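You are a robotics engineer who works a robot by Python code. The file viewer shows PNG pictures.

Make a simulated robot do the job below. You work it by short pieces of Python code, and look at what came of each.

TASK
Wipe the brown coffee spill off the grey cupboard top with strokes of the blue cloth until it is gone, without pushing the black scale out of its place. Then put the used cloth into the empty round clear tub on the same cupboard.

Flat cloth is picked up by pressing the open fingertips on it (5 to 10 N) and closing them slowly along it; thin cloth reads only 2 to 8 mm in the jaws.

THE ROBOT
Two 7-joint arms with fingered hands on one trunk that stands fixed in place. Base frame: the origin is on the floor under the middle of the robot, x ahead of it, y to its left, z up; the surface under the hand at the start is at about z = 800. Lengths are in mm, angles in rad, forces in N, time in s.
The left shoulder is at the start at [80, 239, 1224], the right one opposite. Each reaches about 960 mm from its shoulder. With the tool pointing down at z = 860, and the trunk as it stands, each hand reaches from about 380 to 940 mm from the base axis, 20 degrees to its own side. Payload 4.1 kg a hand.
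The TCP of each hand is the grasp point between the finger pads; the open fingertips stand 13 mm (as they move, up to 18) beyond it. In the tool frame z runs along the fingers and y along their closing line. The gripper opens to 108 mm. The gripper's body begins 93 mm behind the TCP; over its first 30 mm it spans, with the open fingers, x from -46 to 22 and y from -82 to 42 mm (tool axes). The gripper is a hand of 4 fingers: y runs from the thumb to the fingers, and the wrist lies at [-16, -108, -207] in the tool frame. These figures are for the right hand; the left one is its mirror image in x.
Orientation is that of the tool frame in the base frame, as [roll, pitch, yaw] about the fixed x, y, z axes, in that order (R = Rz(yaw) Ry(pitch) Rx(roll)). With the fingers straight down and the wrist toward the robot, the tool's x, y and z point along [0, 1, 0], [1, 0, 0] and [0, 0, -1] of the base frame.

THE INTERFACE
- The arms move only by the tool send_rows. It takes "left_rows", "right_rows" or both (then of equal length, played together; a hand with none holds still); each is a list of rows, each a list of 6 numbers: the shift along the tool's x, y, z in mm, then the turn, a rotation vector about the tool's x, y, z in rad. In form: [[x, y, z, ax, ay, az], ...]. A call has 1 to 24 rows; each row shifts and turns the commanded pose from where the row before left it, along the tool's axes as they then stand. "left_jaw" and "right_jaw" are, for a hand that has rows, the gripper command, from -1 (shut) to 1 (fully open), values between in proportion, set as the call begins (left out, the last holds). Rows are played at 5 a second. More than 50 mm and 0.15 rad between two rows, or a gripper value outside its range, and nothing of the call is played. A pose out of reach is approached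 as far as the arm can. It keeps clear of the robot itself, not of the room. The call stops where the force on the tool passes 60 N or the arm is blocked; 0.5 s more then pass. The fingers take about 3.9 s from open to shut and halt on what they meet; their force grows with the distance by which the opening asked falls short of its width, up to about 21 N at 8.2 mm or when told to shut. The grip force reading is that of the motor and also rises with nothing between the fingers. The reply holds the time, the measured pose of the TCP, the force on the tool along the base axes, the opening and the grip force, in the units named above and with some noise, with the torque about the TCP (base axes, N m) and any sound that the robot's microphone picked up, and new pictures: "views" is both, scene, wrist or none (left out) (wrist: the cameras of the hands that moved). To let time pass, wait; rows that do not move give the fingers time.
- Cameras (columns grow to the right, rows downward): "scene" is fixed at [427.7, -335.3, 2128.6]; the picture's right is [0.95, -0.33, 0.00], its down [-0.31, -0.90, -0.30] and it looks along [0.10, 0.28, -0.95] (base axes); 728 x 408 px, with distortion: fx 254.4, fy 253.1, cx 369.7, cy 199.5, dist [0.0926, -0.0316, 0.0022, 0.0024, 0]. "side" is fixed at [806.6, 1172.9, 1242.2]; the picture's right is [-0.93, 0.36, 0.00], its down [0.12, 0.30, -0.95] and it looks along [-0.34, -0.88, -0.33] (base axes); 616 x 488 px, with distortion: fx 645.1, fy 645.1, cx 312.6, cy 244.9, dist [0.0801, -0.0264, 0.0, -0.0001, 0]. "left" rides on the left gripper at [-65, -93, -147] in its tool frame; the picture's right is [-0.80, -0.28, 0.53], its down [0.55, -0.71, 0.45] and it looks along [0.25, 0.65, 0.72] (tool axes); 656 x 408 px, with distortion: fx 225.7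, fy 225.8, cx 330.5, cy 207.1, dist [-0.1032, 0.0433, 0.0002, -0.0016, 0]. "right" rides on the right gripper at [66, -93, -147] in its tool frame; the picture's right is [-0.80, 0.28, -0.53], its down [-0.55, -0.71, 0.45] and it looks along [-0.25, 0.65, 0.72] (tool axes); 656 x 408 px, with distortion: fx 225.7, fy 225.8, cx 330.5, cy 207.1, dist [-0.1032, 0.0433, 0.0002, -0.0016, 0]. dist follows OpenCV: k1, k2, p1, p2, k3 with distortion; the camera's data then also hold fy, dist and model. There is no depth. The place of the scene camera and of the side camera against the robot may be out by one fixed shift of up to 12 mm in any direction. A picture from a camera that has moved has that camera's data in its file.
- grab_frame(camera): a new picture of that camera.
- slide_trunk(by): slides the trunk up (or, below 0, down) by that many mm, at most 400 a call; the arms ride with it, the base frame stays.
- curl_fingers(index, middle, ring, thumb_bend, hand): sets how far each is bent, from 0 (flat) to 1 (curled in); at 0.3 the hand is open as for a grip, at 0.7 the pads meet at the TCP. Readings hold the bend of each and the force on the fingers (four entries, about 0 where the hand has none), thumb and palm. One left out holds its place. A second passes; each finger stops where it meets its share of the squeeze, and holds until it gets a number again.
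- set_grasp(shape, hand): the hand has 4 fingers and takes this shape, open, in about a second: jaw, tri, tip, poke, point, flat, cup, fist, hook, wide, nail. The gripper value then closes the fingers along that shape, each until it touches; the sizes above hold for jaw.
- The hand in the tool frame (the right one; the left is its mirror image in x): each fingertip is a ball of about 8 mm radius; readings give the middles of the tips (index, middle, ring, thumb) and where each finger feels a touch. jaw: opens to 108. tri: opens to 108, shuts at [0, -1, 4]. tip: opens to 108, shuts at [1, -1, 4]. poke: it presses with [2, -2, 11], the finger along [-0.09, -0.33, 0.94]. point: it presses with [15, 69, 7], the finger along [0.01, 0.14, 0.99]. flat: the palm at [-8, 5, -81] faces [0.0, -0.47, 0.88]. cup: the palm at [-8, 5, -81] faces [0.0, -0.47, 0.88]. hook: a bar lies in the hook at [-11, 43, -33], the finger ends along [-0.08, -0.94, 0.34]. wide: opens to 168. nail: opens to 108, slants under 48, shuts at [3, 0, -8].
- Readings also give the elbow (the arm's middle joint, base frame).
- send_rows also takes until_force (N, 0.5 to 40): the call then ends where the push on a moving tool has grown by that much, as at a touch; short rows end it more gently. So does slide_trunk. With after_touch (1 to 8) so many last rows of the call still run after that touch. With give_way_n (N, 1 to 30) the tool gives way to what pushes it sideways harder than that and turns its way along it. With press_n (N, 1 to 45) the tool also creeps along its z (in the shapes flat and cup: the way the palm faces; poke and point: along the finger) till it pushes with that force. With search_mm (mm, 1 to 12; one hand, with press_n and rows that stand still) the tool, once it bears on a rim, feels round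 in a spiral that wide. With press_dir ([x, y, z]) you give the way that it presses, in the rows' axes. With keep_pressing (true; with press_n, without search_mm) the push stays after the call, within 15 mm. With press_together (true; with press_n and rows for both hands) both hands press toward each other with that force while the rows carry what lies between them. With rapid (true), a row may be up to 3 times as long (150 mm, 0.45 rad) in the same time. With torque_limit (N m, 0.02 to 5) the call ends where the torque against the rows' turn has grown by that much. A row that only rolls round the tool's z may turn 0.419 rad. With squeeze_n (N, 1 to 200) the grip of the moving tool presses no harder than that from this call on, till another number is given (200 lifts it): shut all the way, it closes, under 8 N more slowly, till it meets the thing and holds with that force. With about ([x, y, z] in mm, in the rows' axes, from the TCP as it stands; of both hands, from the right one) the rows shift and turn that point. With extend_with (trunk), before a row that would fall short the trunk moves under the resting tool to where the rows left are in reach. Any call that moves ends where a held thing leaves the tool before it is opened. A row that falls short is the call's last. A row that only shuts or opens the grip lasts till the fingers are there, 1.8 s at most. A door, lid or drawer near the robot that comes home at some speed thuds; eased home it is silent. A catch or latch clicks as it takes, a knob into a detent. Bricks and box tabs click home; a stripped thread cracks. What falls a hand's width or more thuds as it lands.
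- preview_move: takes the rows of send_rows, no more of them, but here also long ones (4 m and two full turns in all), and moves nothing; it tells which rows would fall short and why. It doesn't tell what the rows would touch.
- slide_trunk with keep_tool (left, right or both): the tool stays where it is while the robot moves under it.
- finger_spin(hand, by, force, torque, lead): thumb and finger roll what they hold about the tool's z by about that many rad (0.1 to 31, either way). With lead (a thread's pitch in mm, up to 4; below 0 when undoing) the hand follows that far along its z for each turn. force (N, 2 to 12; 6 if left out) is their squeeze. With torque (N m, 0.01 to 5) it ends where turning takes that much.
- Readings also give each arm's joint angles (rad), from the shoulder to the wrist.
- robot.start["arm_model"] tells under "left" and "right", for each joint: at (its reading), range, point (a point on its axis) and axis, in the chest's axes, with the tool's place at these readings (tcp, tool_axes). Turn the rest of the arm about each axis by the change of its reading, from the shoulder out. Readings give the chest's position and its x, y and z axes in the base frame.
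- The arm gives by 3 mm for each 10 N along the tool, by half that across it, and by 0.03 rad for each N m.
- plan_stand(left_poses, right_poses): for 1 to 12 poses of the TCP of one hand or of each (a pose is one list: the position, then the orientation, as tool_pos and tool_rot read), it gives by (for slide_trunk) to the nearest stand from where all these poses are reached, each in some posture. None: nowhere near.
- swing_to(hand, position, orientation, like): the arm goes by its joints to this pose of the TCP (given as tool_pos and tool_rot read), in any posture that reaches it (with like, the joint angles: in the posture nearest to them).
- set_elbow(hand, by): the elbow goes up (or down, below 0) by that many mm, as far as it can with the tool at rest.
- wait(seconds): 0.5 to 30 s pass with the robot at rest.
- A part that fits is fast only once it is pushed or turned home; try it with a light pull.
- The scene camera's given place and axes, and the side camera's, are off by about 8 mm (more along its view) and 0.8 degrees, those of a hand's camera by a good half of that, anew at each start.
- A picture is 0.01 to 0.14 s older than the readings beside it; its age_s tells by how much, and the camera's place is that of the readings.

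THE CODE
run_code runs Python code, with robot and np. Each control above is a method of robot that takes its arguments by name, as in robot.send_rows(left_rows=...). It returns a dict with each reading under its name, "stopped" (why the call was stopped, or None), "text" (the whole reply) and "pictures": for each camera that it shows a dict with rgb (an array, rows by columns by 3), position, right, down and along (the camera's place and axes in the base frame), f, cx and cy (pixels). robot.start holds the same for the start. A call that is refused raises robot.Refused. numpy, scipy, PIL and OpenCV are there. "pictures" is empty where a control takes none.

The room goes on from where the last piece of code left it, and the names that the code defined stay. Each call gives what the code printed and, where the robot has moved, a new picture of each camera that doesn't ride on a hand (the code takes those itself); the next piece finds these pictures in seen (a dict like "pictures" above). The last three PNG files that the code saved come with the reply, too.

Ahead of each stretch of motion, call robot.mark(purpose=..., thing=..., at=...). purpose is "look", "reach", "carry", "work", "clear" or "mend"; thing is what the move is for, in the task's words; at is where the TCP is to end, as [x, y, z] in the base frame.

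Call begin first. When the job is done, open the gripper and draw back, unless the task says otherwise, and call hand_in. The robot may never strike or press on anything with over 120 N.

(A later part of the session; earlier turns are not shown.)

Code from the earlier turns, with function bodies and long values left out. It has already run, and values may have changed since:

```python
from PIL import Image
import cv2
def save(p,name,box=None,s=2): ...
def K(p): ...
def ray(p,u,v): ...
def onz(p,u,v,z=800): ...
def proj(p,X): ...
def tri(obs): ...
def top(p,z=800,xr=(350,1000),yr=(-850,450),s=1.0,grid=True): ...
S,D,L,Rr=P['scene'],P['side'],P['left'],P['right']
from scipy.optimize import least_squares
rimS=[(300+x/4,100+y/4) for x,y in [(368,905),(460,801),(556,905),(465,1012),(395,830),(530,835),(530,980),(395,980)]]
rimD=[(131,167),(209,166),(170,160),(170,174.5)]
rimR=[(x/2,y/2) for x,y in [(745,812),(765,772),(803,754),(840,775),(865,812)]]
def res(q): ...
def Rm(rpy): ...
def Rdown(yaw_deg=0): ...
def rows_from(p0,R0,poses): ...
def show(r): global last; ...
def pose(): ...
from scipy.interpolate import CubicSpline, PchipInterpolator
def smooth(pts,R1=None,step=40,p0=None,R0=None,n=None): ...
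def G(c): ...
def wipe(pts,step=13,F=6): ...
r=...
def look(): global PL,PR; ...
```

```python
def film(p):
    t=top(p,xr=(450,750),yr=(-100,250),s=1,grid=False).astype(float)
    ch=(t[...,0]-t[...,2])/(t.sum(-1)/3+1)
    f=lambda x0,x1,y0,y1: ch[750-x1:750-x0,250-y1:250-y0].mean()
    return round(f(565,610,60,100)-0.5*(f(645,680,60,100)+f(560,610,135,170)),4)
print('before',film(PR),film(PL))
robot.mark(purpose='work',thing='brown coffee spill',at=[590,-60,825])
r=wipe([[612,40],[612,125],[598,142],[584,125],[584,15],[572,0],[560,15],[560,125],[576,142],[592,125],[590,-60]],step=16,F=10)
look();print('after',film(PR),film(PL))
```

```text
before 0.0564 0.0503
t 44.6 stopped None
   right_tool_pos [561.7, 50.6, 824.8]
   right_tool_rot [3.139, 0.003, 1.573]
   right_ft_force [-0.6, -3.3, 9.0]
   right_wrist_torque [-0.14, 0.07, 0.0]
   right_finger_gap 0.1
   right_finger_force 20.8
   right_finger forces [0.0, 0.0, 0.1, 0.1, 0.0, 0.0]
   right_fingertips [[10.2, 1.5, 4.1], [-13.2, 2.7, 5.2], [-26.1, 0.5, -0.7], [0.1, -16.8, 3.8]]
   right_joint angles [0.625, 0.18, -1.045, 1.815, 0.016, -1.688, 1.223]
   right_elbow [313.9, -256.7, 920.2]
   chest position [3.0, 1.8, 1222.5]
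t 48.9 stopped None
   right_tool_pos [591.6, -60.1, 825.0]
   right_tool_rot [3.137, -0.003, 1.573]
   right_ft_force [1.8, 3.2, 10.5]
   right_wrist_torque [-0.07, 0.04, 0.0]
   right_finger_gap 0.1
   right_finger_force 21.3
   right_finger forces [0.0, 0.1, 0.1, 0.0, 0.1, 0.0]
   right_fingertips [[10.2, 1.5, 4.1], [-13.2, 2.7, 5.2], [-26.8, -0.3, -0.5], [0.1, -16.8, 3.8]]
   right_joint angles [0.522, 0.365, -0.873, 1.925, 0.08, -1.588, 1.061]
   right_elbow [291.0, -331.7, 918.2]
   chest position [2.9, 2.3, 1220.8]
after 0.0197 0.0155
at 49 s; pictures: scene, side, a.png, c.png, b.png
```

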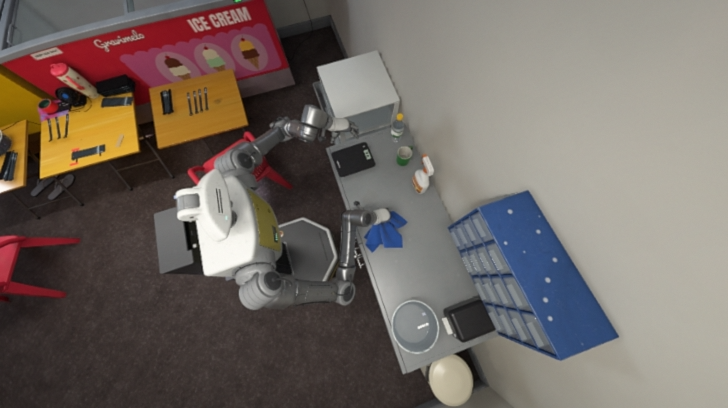

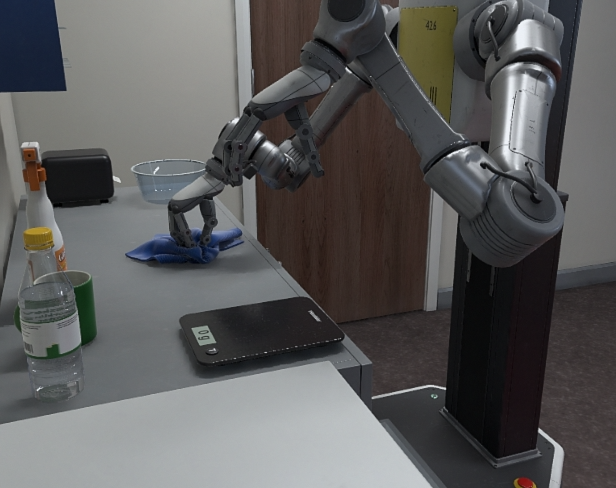

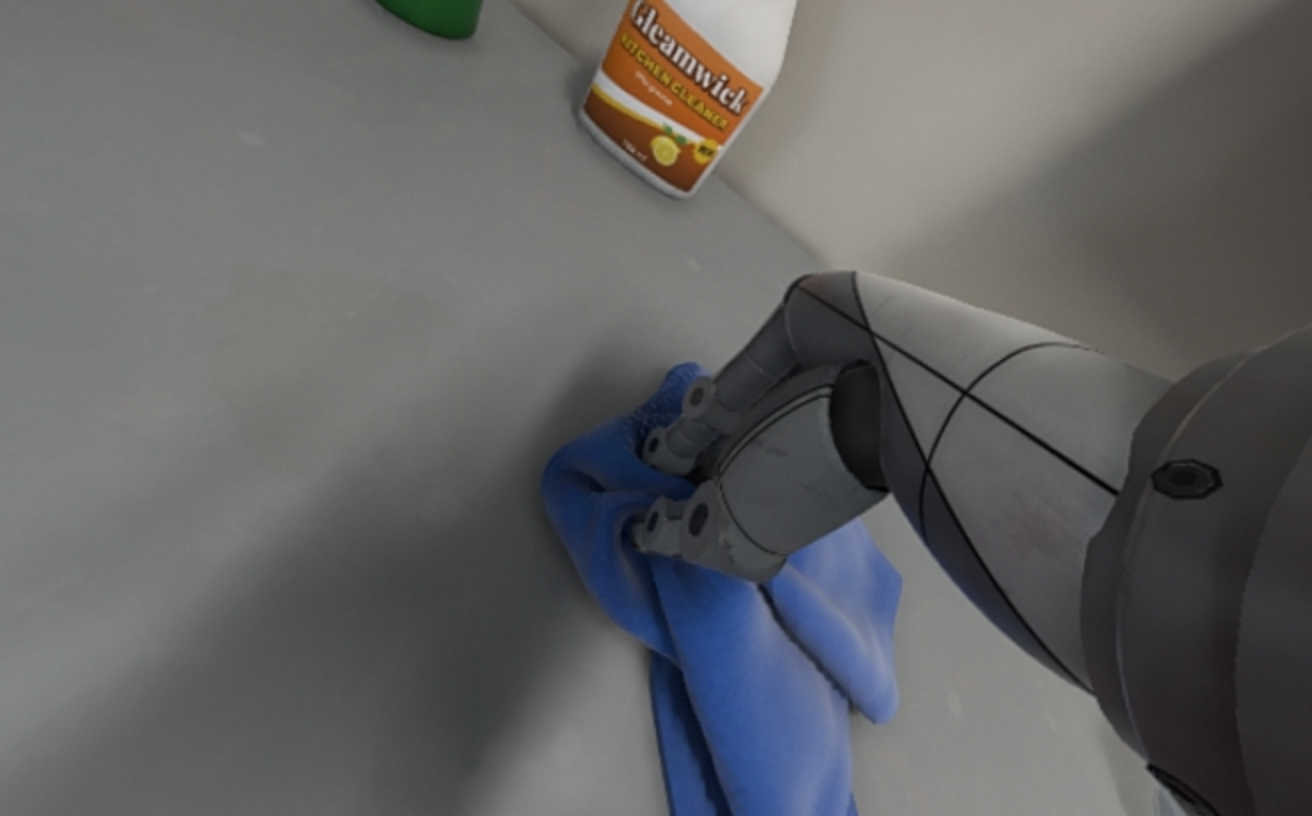

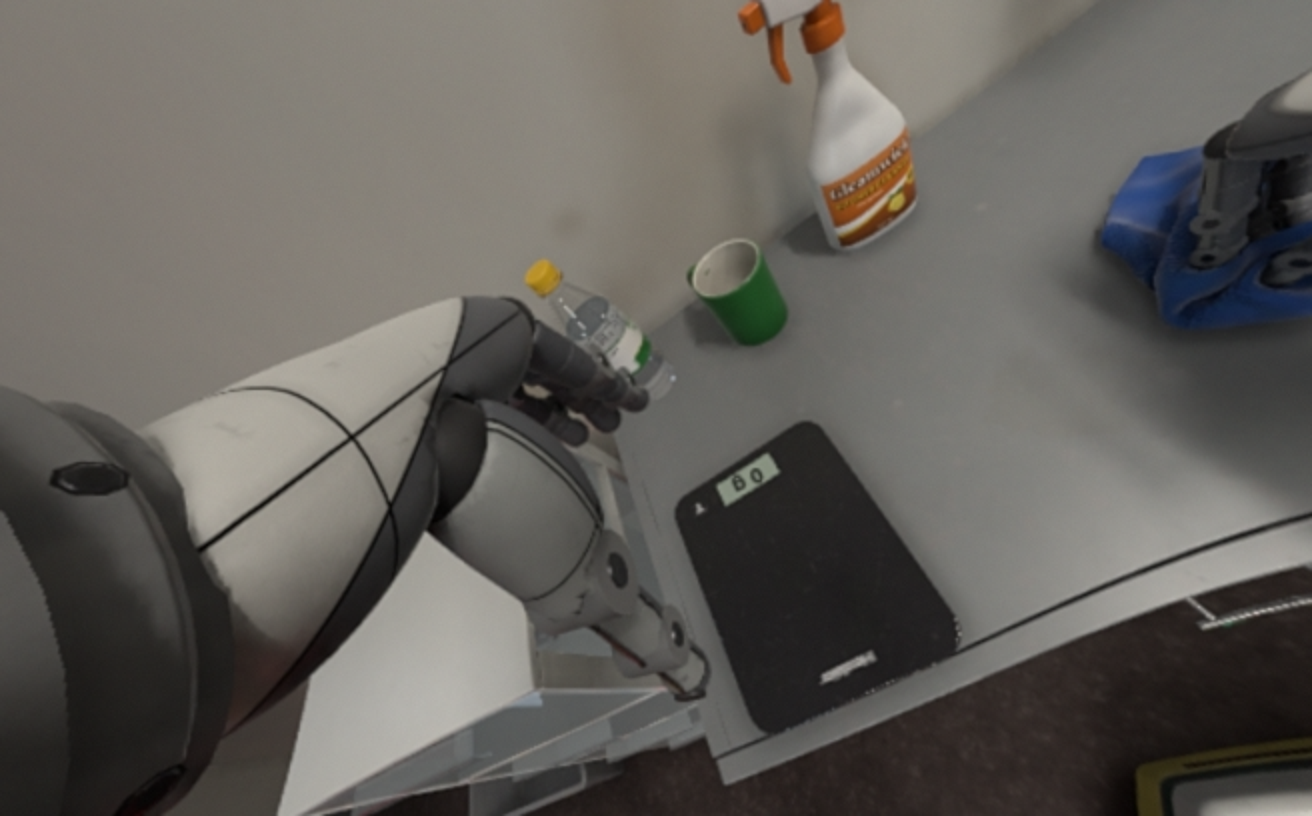

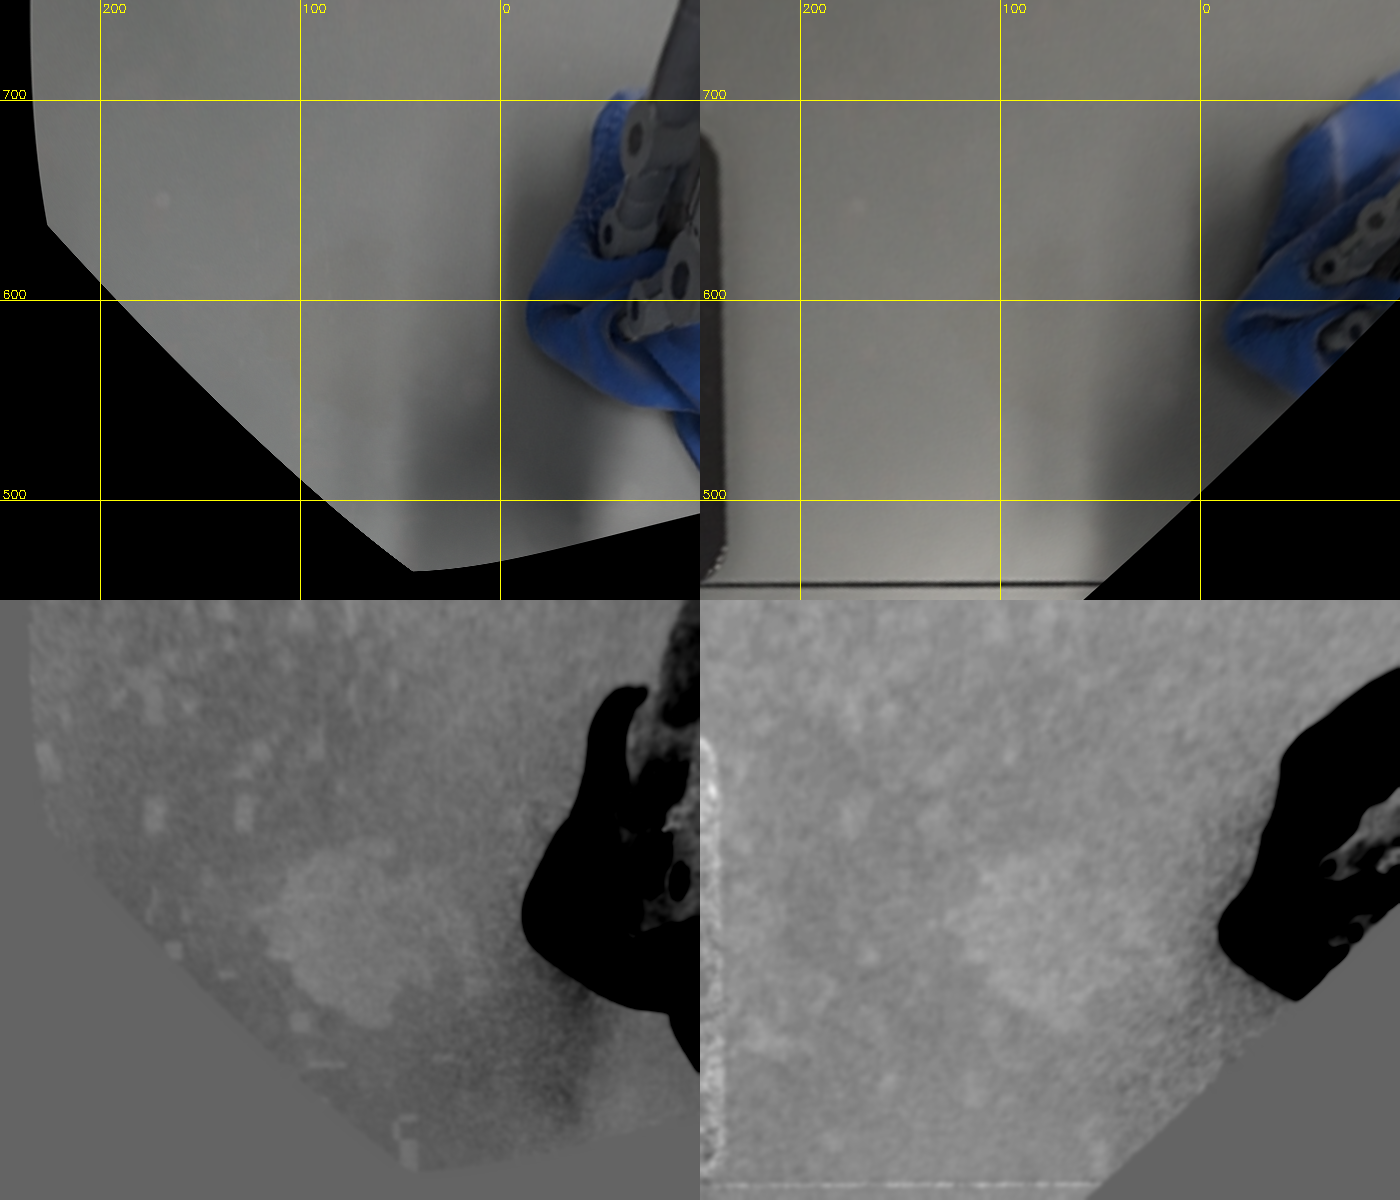

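```python
robot.mark(purpose='work',thing='brown coffee spill',at=[585,-70,825])
r=wipe([[568,40],[568,125],[582,142],[596,125],[596,25],[604,10],[612,25],[612,125],[598,142],[585,125],[585,-70]],step=16.5,F=10)
look();print('after',film(PR),film(PL))
```

```text
t 54.2 stopped None
   right_tool_pos [612.8, 49.7, 824.7]
   right_tool_rot [3.138, 0.002, 1.572]
   right_ft_force [0.5, -3.9, 10.1]
   right_wrist_torque [-0.12, 0.01, 0.0]
   right_finger_gap 0.1
   right_finger_force 20.8
   right_finger forces [0.1, 0.0, 0.1, 0.0, 0.0, 0.0]
   right_fingertips [[10.2, 1.5, 4.1], [-13.2, 2.7, 5.2], [-26.8, -0.3, -0.5], [0.1, -16.8, 3.8]]
   right_joint angles [0.627, 0.099, -0.899, 1.656, -0.012, -1.597, 1.072]
   right_elbow [315.3, -228.0, 920.0]
   chest position [3.2, 2.2, 1220.7]
t 58.5 stopped None
   right_tool_pos [584.1, -70.7, 824.5]
   right_tool_rot [3.133, -0.006, 1.574]
   right_ft_force [-0.7, 3.1, 9.7]
   right_wrist_torque [-0.1, -0.02, 0.0]
   right_finger_gap 0.1
   right_finger_force 20.8
   right_finger forces [0.0, 0.1, 0.0, 0.1, 0.0, 0.1]
   right_fingertips [[10.2, 1.5, 4.1], [-13.2, 2.7, 5.2], [-26.8, -0.5, -0.5], [0.1, -16.8, 3.8]]
   right_joint angles [0.438, 0.291, -0.77, 1.939, 0.007, -1.602, 0.929]
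   right_elbow [262.8, -314.3, 894.8]
   chest position [3.0, 2.4, 1220.8]
after 0.0206 0.0147
at 59 s; pictures: scene, side, a.png, c.png, b.png
```

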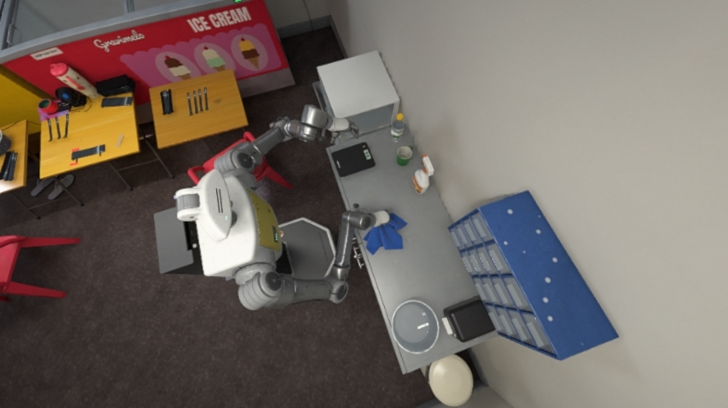

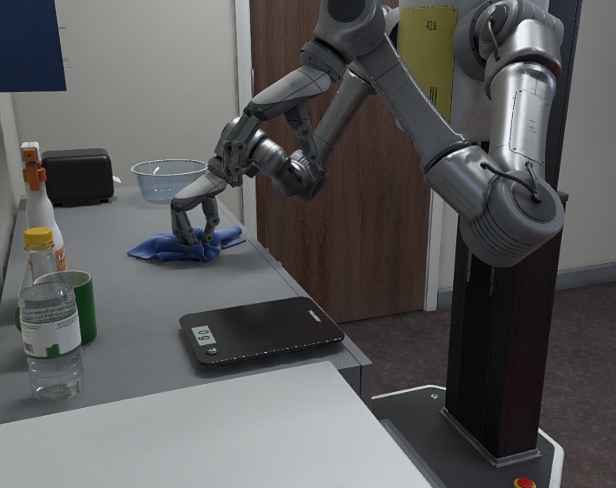

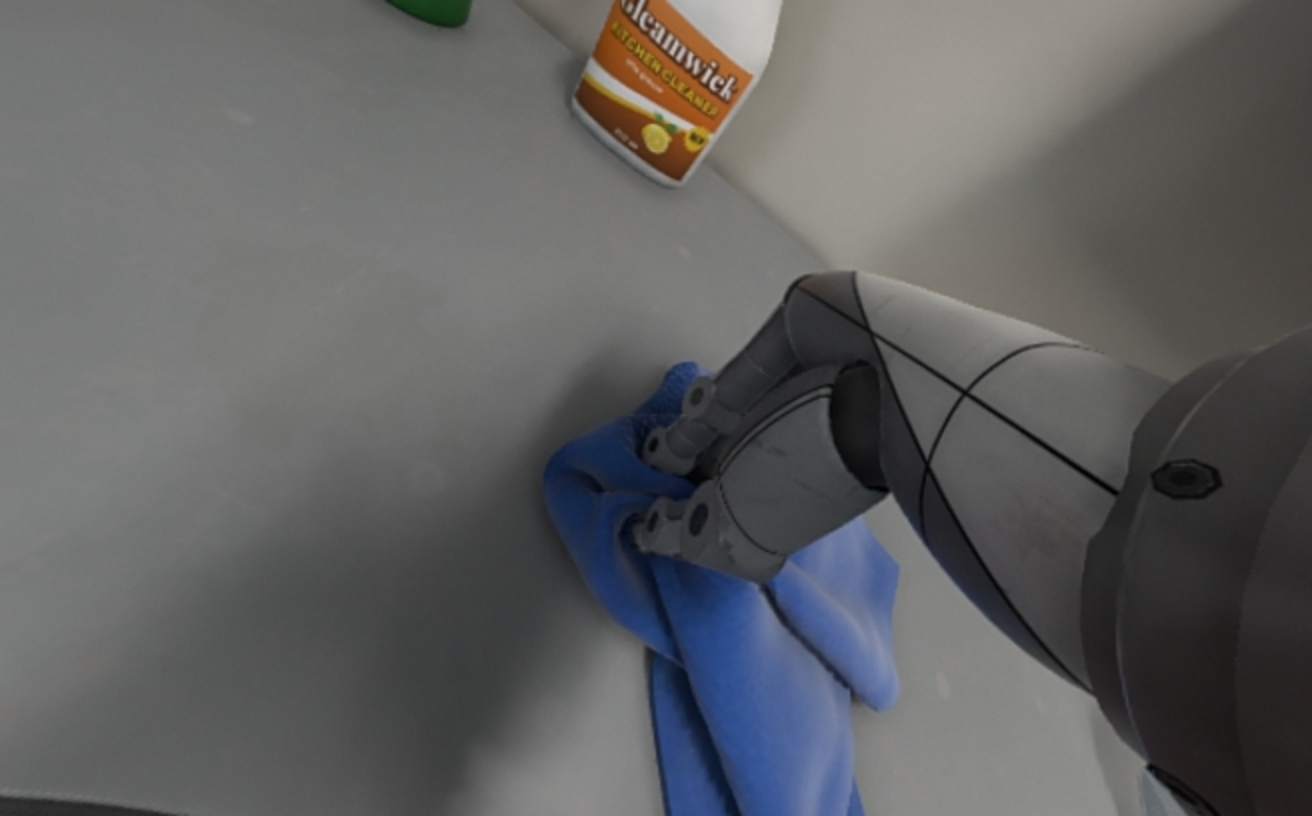

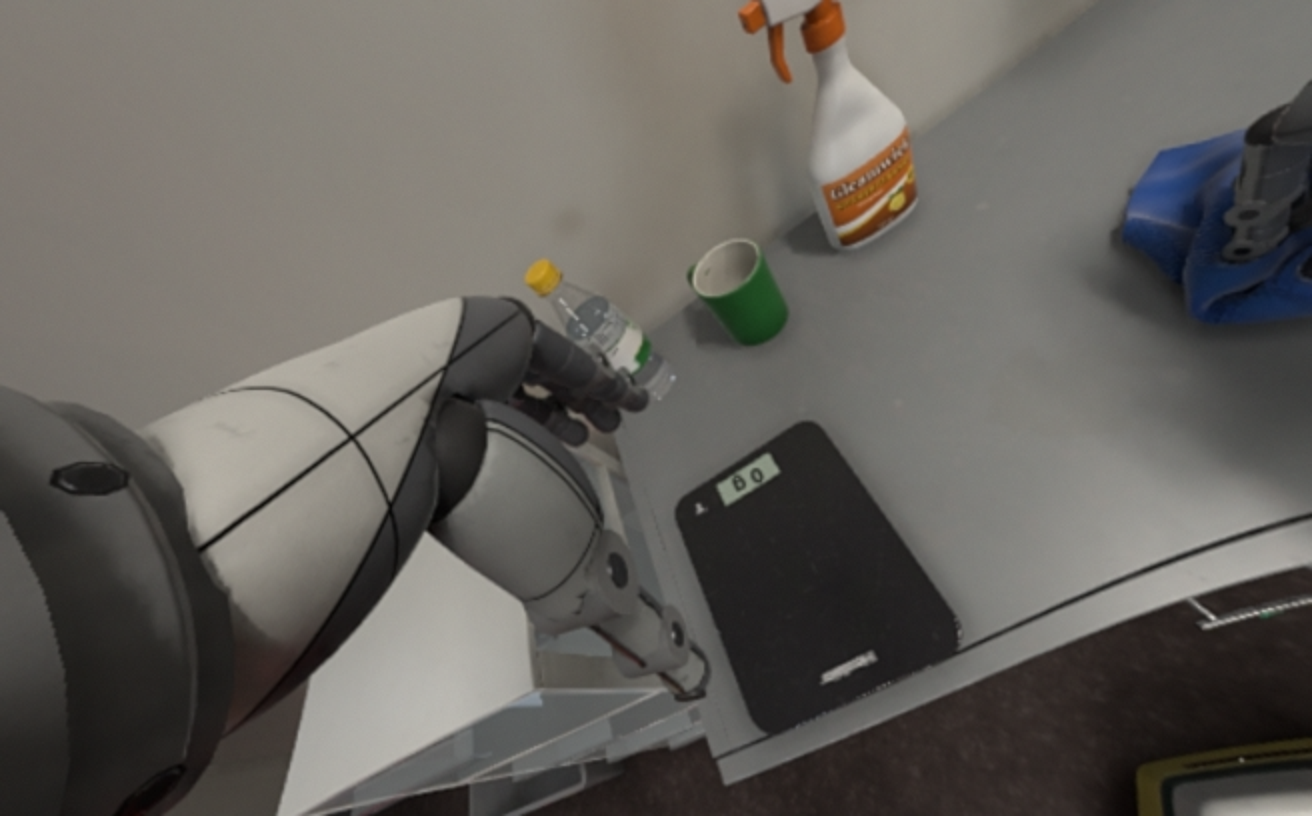

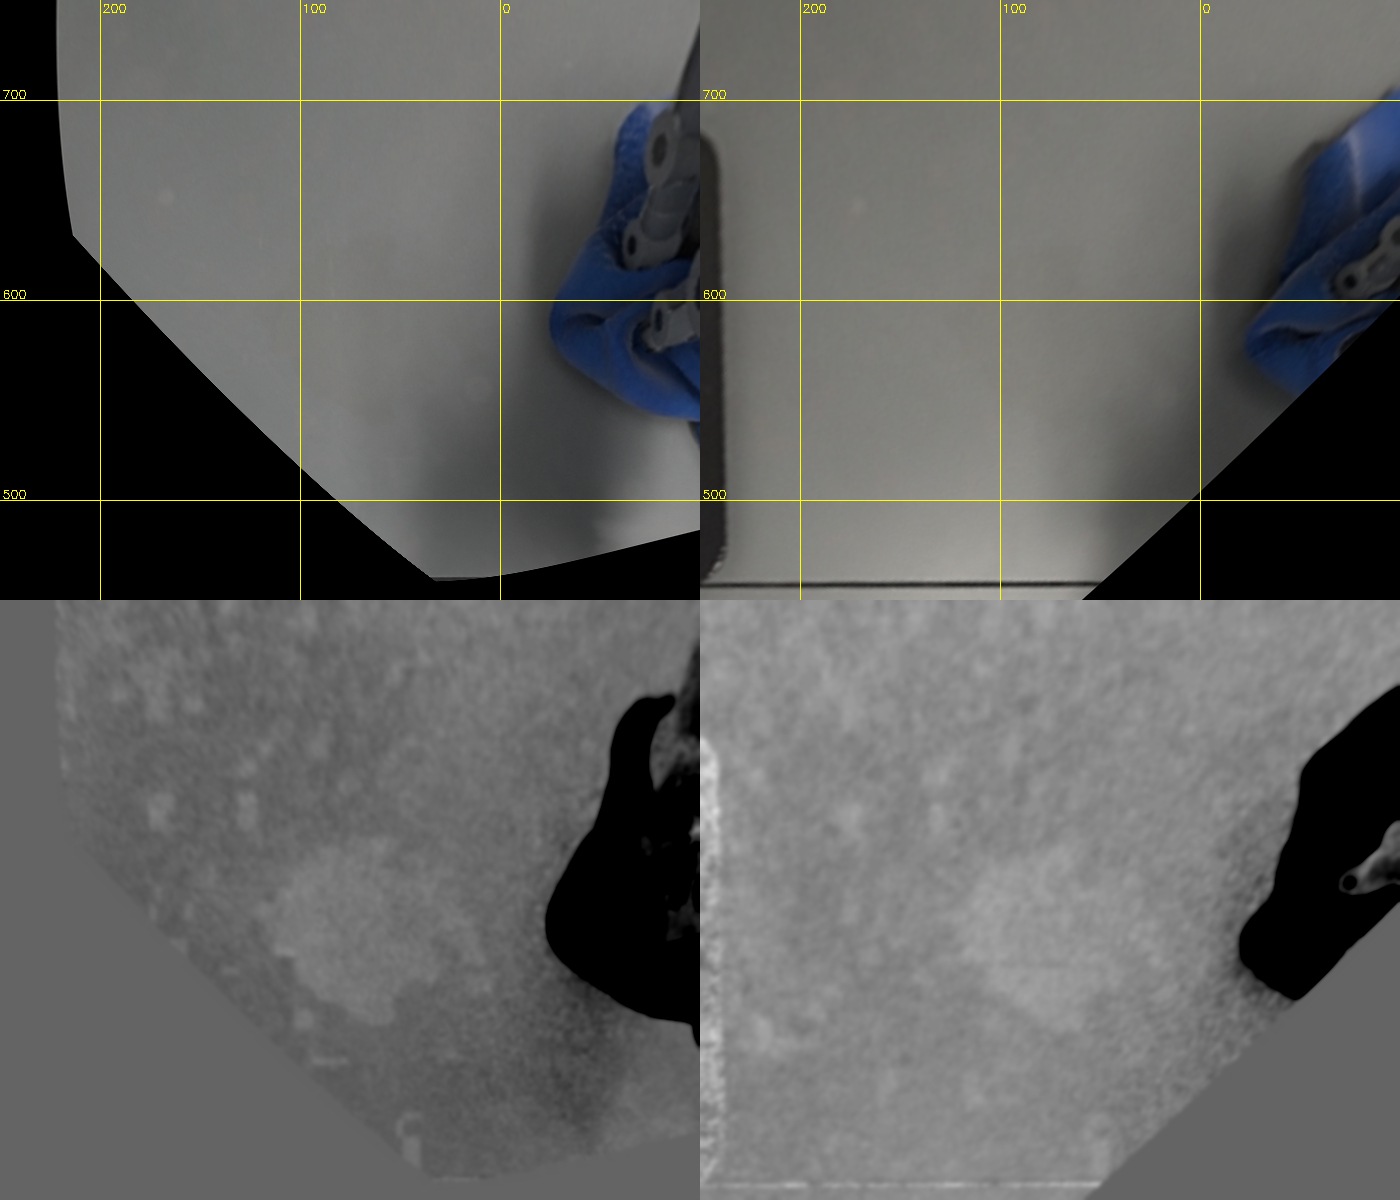

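```python
def avg(c,n=8):
    ps=[G(c) for _ in range(n)];p=dict(ps[0]);p['rgbf']=np.mean([np.asarray(q['rgb'],float) for q in ps],0);return p
def topf(p,xr=(480,700),yr=(-40,200),s=3):
    xs=np.arange(xr[1],xr[0],-1/s); ys=np.arange(yr[1],yr[0],-1/s)
    Y,X=np.meshgrid(ys,xs)
    uv=proj(p,np.stack([X.ravel(),Y.ravel(),np.full(X.size,800)],-1)).reshape(X.shape+(2,)).astype(np.float32)
    return cv2.remap(p.get('rgbf',np.asarray(p['rgb'],float)).astype(np.float32),uv[...,0],uv[...,1],cv2.INTER_CUBIC)
def fine(name='b.png'):
    AR,AL=avg('right'),avg('left');ims=[]
    for p in (AR,AL):
        t=topf(p);ch=cv2.GaussianBlur((t[...,0]-t[...,2])/(t.mean(-1)+1),(0,0),2)
        m=np.median(ch[100:500,100:550]);l=t.mean(-1);lm=np.median(l[100:500,100:550])
        ims.append(np.vstack([np.clip(110+(ch-m)*3000,0,255),np.clip(128+(l-lm)*8,0,255)]).astype(np.uint8))
    Image.fromarray(np.hstack(ims)).save(name);return AR,AL
AR,AL=fine()
t0=topf(L);t1=topf(AL)
print('start spill',t0[300:400,320:400].mean((0,1)),'bg',t0[300:400,100:180].mean((0,1)))
print('now',t1[300:400,320:400].mean((0,1)),'bg',t1[300:400,100:180].mean((0,1)))
```

```text
start spill [64.236015 39.7057   19.29466 ] bg [126.58096 125.74468 121.56742]
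now [130.56607  128.89064  123.360756] bg [131.41559 130.63226 126.13216]
at 59 s; pictures: b.png
```

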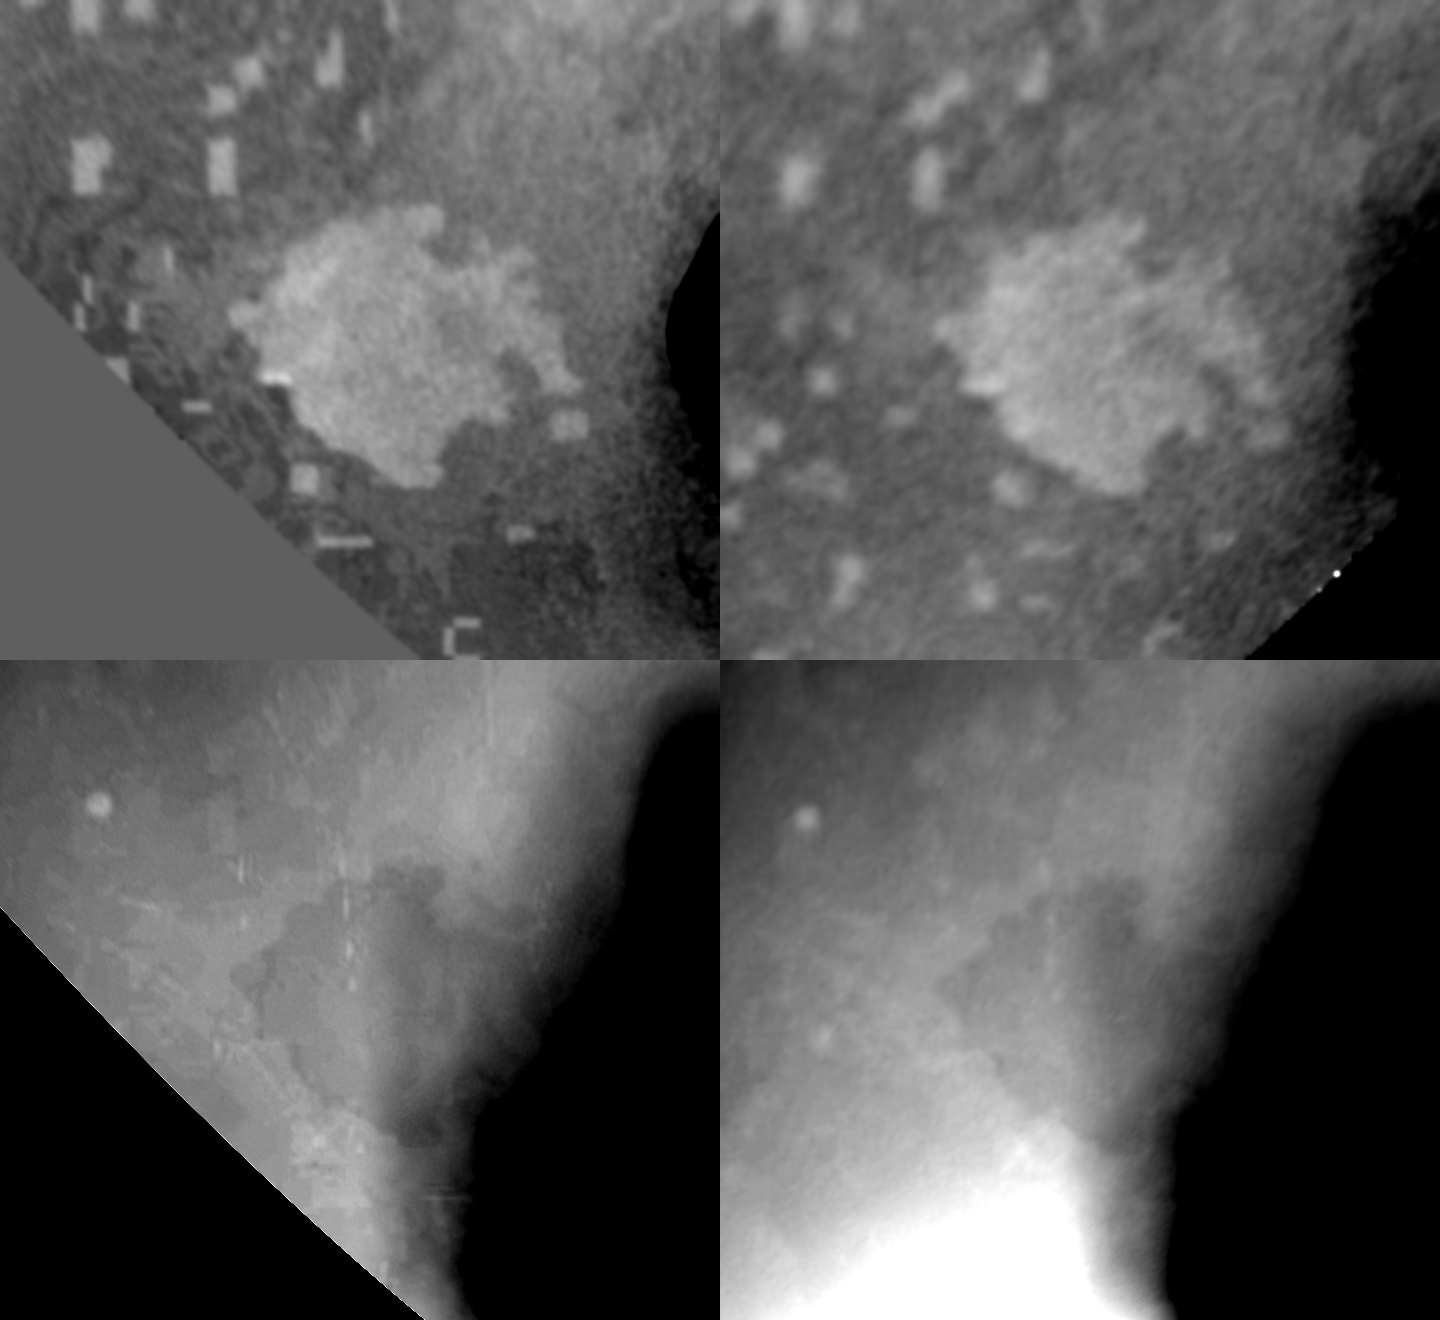

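```python
rows=smooth([[580,-95,920],[574,-200,1060],[568,-370,1115],[565,-572,1115]],Rdown(),step=32)
print(len(rows),max(np.linalg.norm(r[:3]) for r in rows))
pv=robot.preview_move(right_rows=rows)['text'];print(pv)
if pv.startswith('every row'):
    robot.mark(purpose='carry',thing='blue cloth',at=[565,-572,1115])
    r=robot.send_rows(right_rows=rows);show(r)
    PR=G('right');PD=G('side');PS=G('scene')
    save(PR,'a.png');save(PD,'b.png',(20,0,300,240),4);save(PS,'c.png',(340,250,500,400),6)
```

```text
23 31.398364376570466
every row is in reach
right fingertips at the last pose, as now bent (base frame): [[568.0, -563.0, 1107.0], [569.0, -586.0, 1106.0], [566.0, -600.0, 1111.0], [549.0, -573.0, 1107.0]]
t 64.4 stopped None
   right_tool_pos [565.4, -571.1, 1112.0]
   right_tool_rot [-3.133, 0.004, 1.566]
   right_ft_force [0.2, 0.0, -2.0]
   right_wrist_torque [0.0, -0.03, -0.02]
   right_finger_gap 0.1
   right_finger_force 20.8
   right_finger forces [0.1, 0.0, 0.1, 0.0, 0.0, 0.0]
   right_fingertips [[10.2, 1.5, 4.1], [-13.2, 2.7, 5.2], [-26.8, -0.5, -0.5], [0.1, -16.8, 3.8]]
   right_joint angles [0.248, 1.386, 0.164, 1.897, 1.288, -1.412, 0.365]
   right_elbow [149.2, -613.1, 1170.5]
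   chest position [3.8, -1.4, 1221.6]
at 65 s; pictures: scene, side, a.png, b.png, c.png
```

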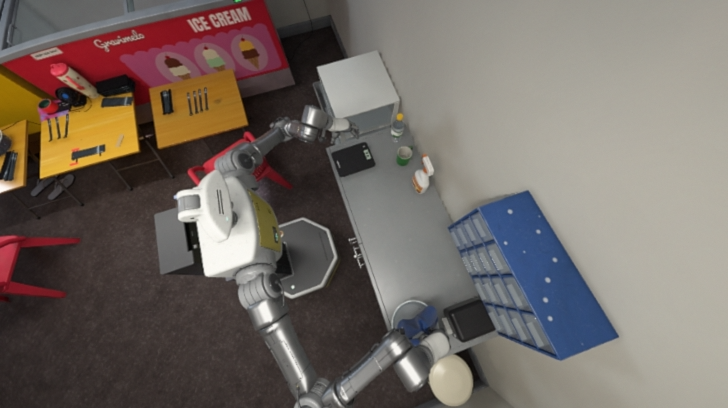

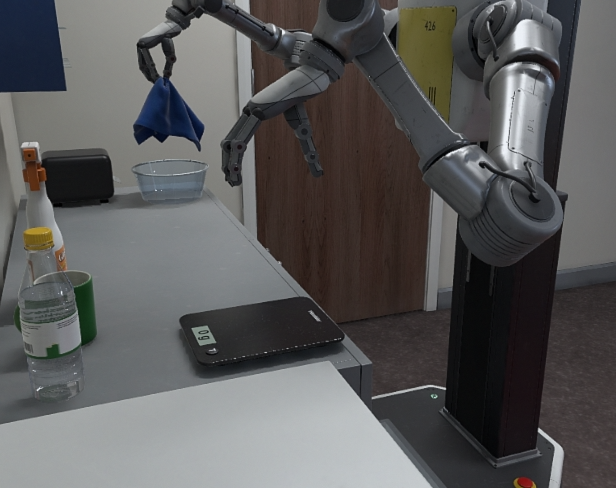

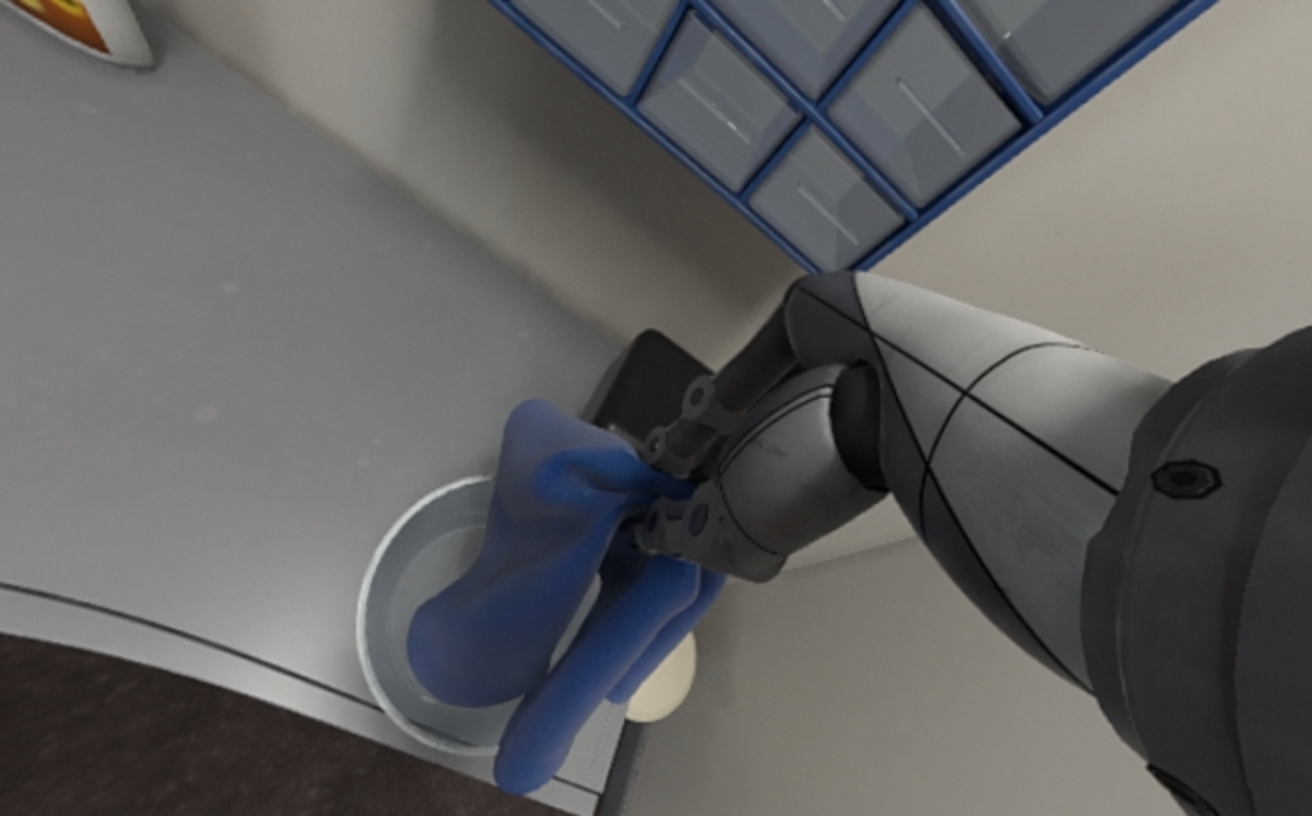

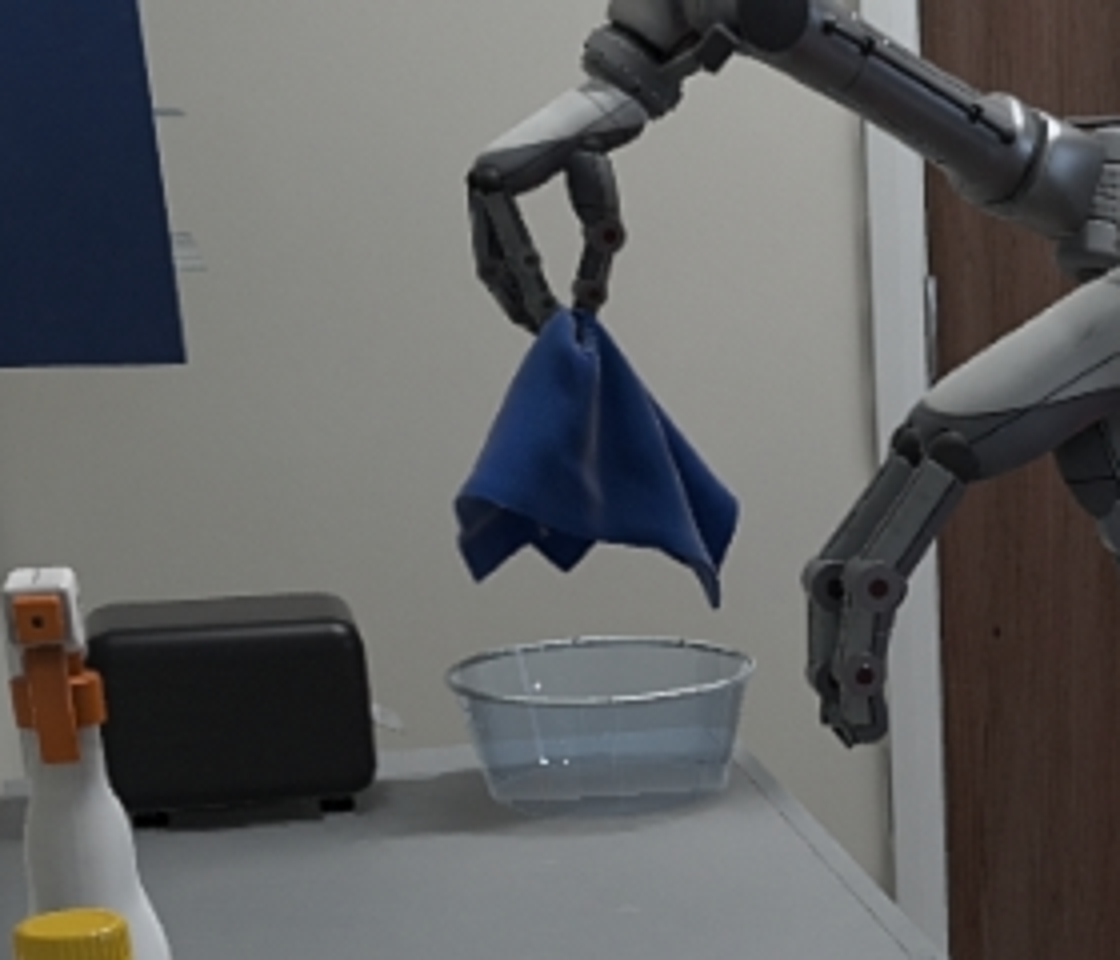

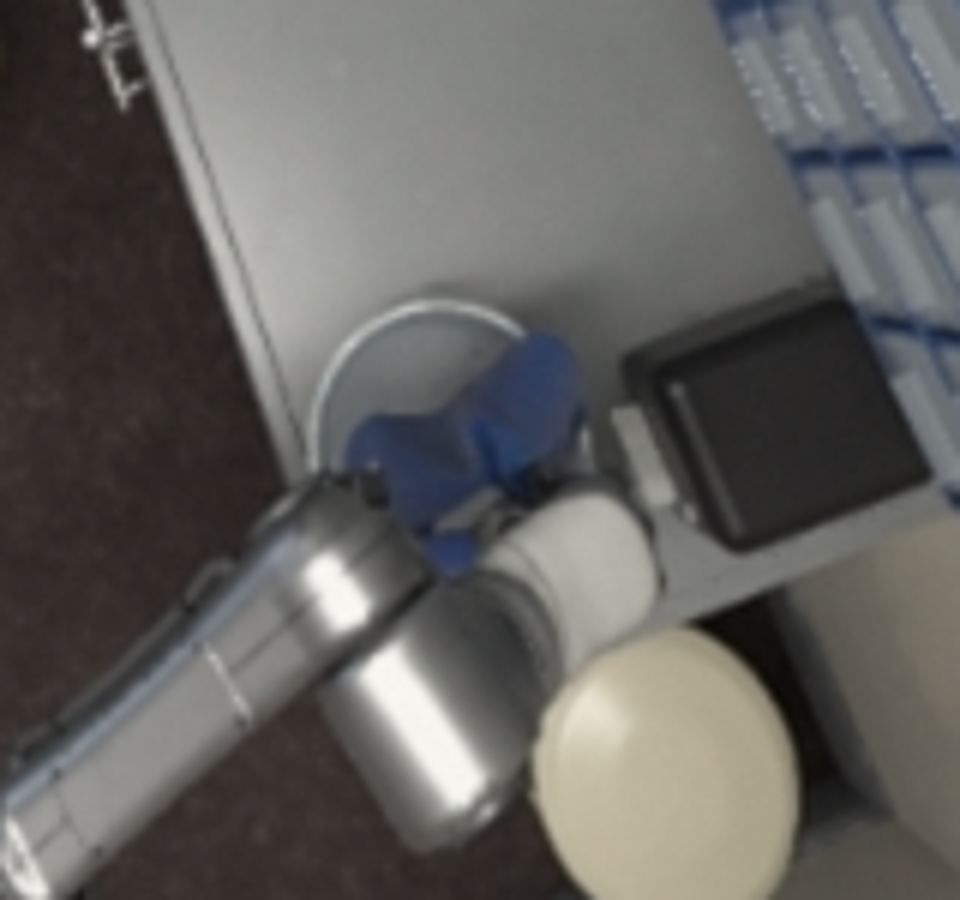

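```python
h=lambda x,y:(PR,x/2,y/2); sd=lambda x,y:(PD,20+x/4,y/4); sc=lambda x,y:(PS,340+x/6,250+y/6)
rimH=[(x/2,y/2) for x,y in [(490,478),(450,488),(410,513),(378,555),(361,610),(366,665),(390,710),(430,740),(480,751)]]
def res(q):
    t=np.linspace(0,2*np.pi,2880);C=np.stack([q[0]+q[3]*np.cos(t),q[1]+q[3]*np.sin(t),np.full_like(t,q[2])],-1)
    out=[]
    for p,pts,w in [(S,rimS,.4),(D,rimD,.4),(Rr,rimR,1),(PR,rimH,1)]:
        uv=proj(p,C)
        for a in pts: out.append(w*np.min(np.linalg.norm(uv-a,axis=1)))
    return out
f=least_squares(res,[560,-580,880,103],diff_step=1e-3);print(f.x,np.round(f.fun,1));tub=f.x
p,R=pose();pin=p+R.apply([0,-8,5])
print('pinch in side',(proj(PD,pin)[0]-[20,0])*4,'scene',(proj(PS,pin)[0]-[340,250])*6)
print('tub in side',(proj(PD,tub[:3])[0]-[20,0])*4,'scene',(proj(PS,tub[:3])[0]-[340,250])*6)
print('A',tri([h(530,403),sc(550,338),sd(462,497)]))
print('B',tri([h(425,680),sc(352,445),sd(690,560)]))
print('C',tri([h(515,792),sd(738,505)]))
print('D',tri([h(615,700),sd(567,570)]))
for z in (1000,970,940): print(z,[onz(*a,z).round() for a in (h(530,403),h(410,640),h(460,703),h(515,792),h(615,700),h(722,590))])
ims=[]
for q in (PR,PS):
    t=top(q,z=975,xr=(400,750),yr=(-780,-400),s=2)
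    cv2.circle(t,(int((-400-tub[1])*2),int((750-tub[0])*2)),int(tub[3]*2),(255,0,0),1);ims.append(t)
Image.fromarray(np.hstack(ims)).save('a.png')
```

```text
[ 558.52986606 -577.42566239  882.55873012  100.48491637] [0.5 0.1 0.3 0.2 0.  0.  0.5 0.9 0.4 2.7 1.8 1.6 0.9 0.1 0.5 0.4 1.2 0.2
 0.2 0.5 0.2 0.2 0.1 0.2 0.5 0.3]
pinch in side [556.98909549 305.63329857] scene [519.37467501 507.00258207]
tub in side [581.89806528 651.20676292] scene [458.76692169 451.84968348]
A (array([ 635.19076311, -508.51568469, 1002.40851037]), [array([-2.3,  5.8]), array([ 0.9, -1.1]), array([-0.8, -1.6])])
B (array([ 485.97487241, -540.94746384,  945.47150951]), [array([-1.3, -1.5]), array([0.7, 0.5]), array([1.1, 0.1])])
C (array([ 448.1088574 , -608.0885248 ,  970.27545066]), [array([-4.4,  7.6]), array([-2.5, -0. ])])
D (array([ 535.23277114, -679.70897832,  916.18047674]), [array([ 5.5, -9.2]), array([5.4, 0.9])])
1000 [array([ 646., -507., 1000.]), array([ 495., -521., 1000.]), array([ 480., -556., 1000.]), array([ 457., -599., 1000.]), array([ 509., -634., 1000.]), array([ 600., -688., 1000.])]
970 [array([ 666., -507.,  970.]), array([ 498., -523.,  970.]), array([ 481., -562.,  970.]), array([ 455., -610.,  970.]), array([ 513., -649.,  970.]), array([ 615., -709.,  970.])]
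940 [array([ 686., -508.,  940.]), array([ 500., -525.,  940.]), array([ 482., -568.,  940.]), array([ 453., -621.,  940.]), array([ 517., -664.,  940.]), array([ 629., -730.,  940.])]
at 65 s; pictures: a.png
```

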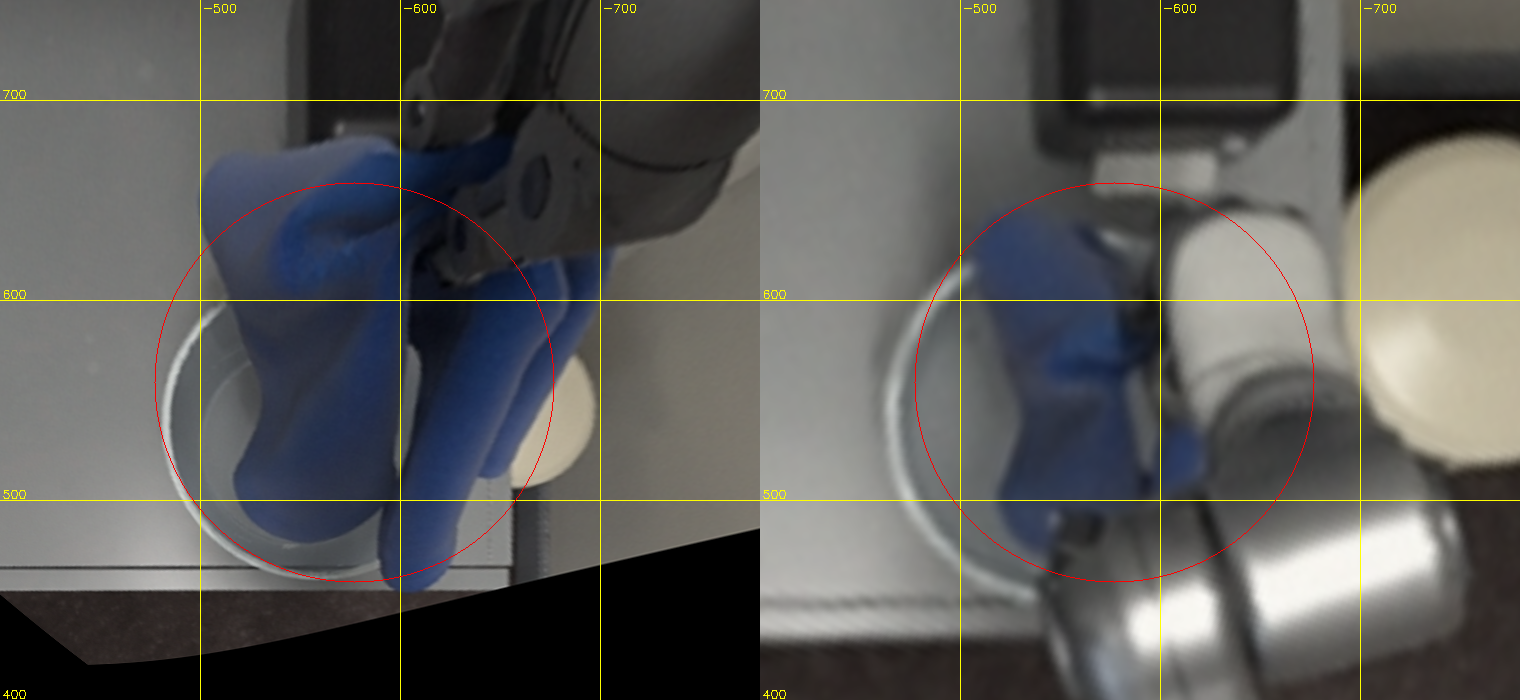

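```python
robot.mark(purpose='carry',thing='blue cloth',at=[552,-585,990])
r=robot.send_rows(right_rows=smooth([[580,-566,1070],[578,-567,1040],[552,-586,1020],[552,-585,990]],Rdown(),step=13));show(r)
def look2():
    global PR,PD,PS
    PR=G('right');PD=G('side');PS=G('scene')
    save(PR,'a.png');save(PD,'b.png',(40,40,280,240),5);save(PS,'c.png',(340,250,500,400),6)
look2()
```

```text
t 67.9 stopped None
   right_tool_pos [552.3, -585.2, 989.3]
   right_tool_rot [-3.14, 0.004, 1.568]
   right_ft_force [0.3, 0.1, -0.3]
   right_wrist_torque [0.02, 0.0, -0.03]
   right_finger_gap 0.1
   right_finger_force 20.8
   right_finger forces [0.0, 0.1, 0.0, 0.1, 0.0, 0.1]
   right_fingertips [[10.2, 1.5, 4.1], [-13.2, 2.7, 5.2], [-26.8, -0.5, -0.5], [0.1, -16.8, 3.8]]
   right_joint angles [0.04, 1.246, 0.143, 1.911, 1.119, -1.227, 0.309]
   right_elbow [109.2, -602.8, 1106.1]
   chest position [3.7, -1.4, 1221.6]
at 68 s; pictures: scene, side, a.png, b.png, c.png
```

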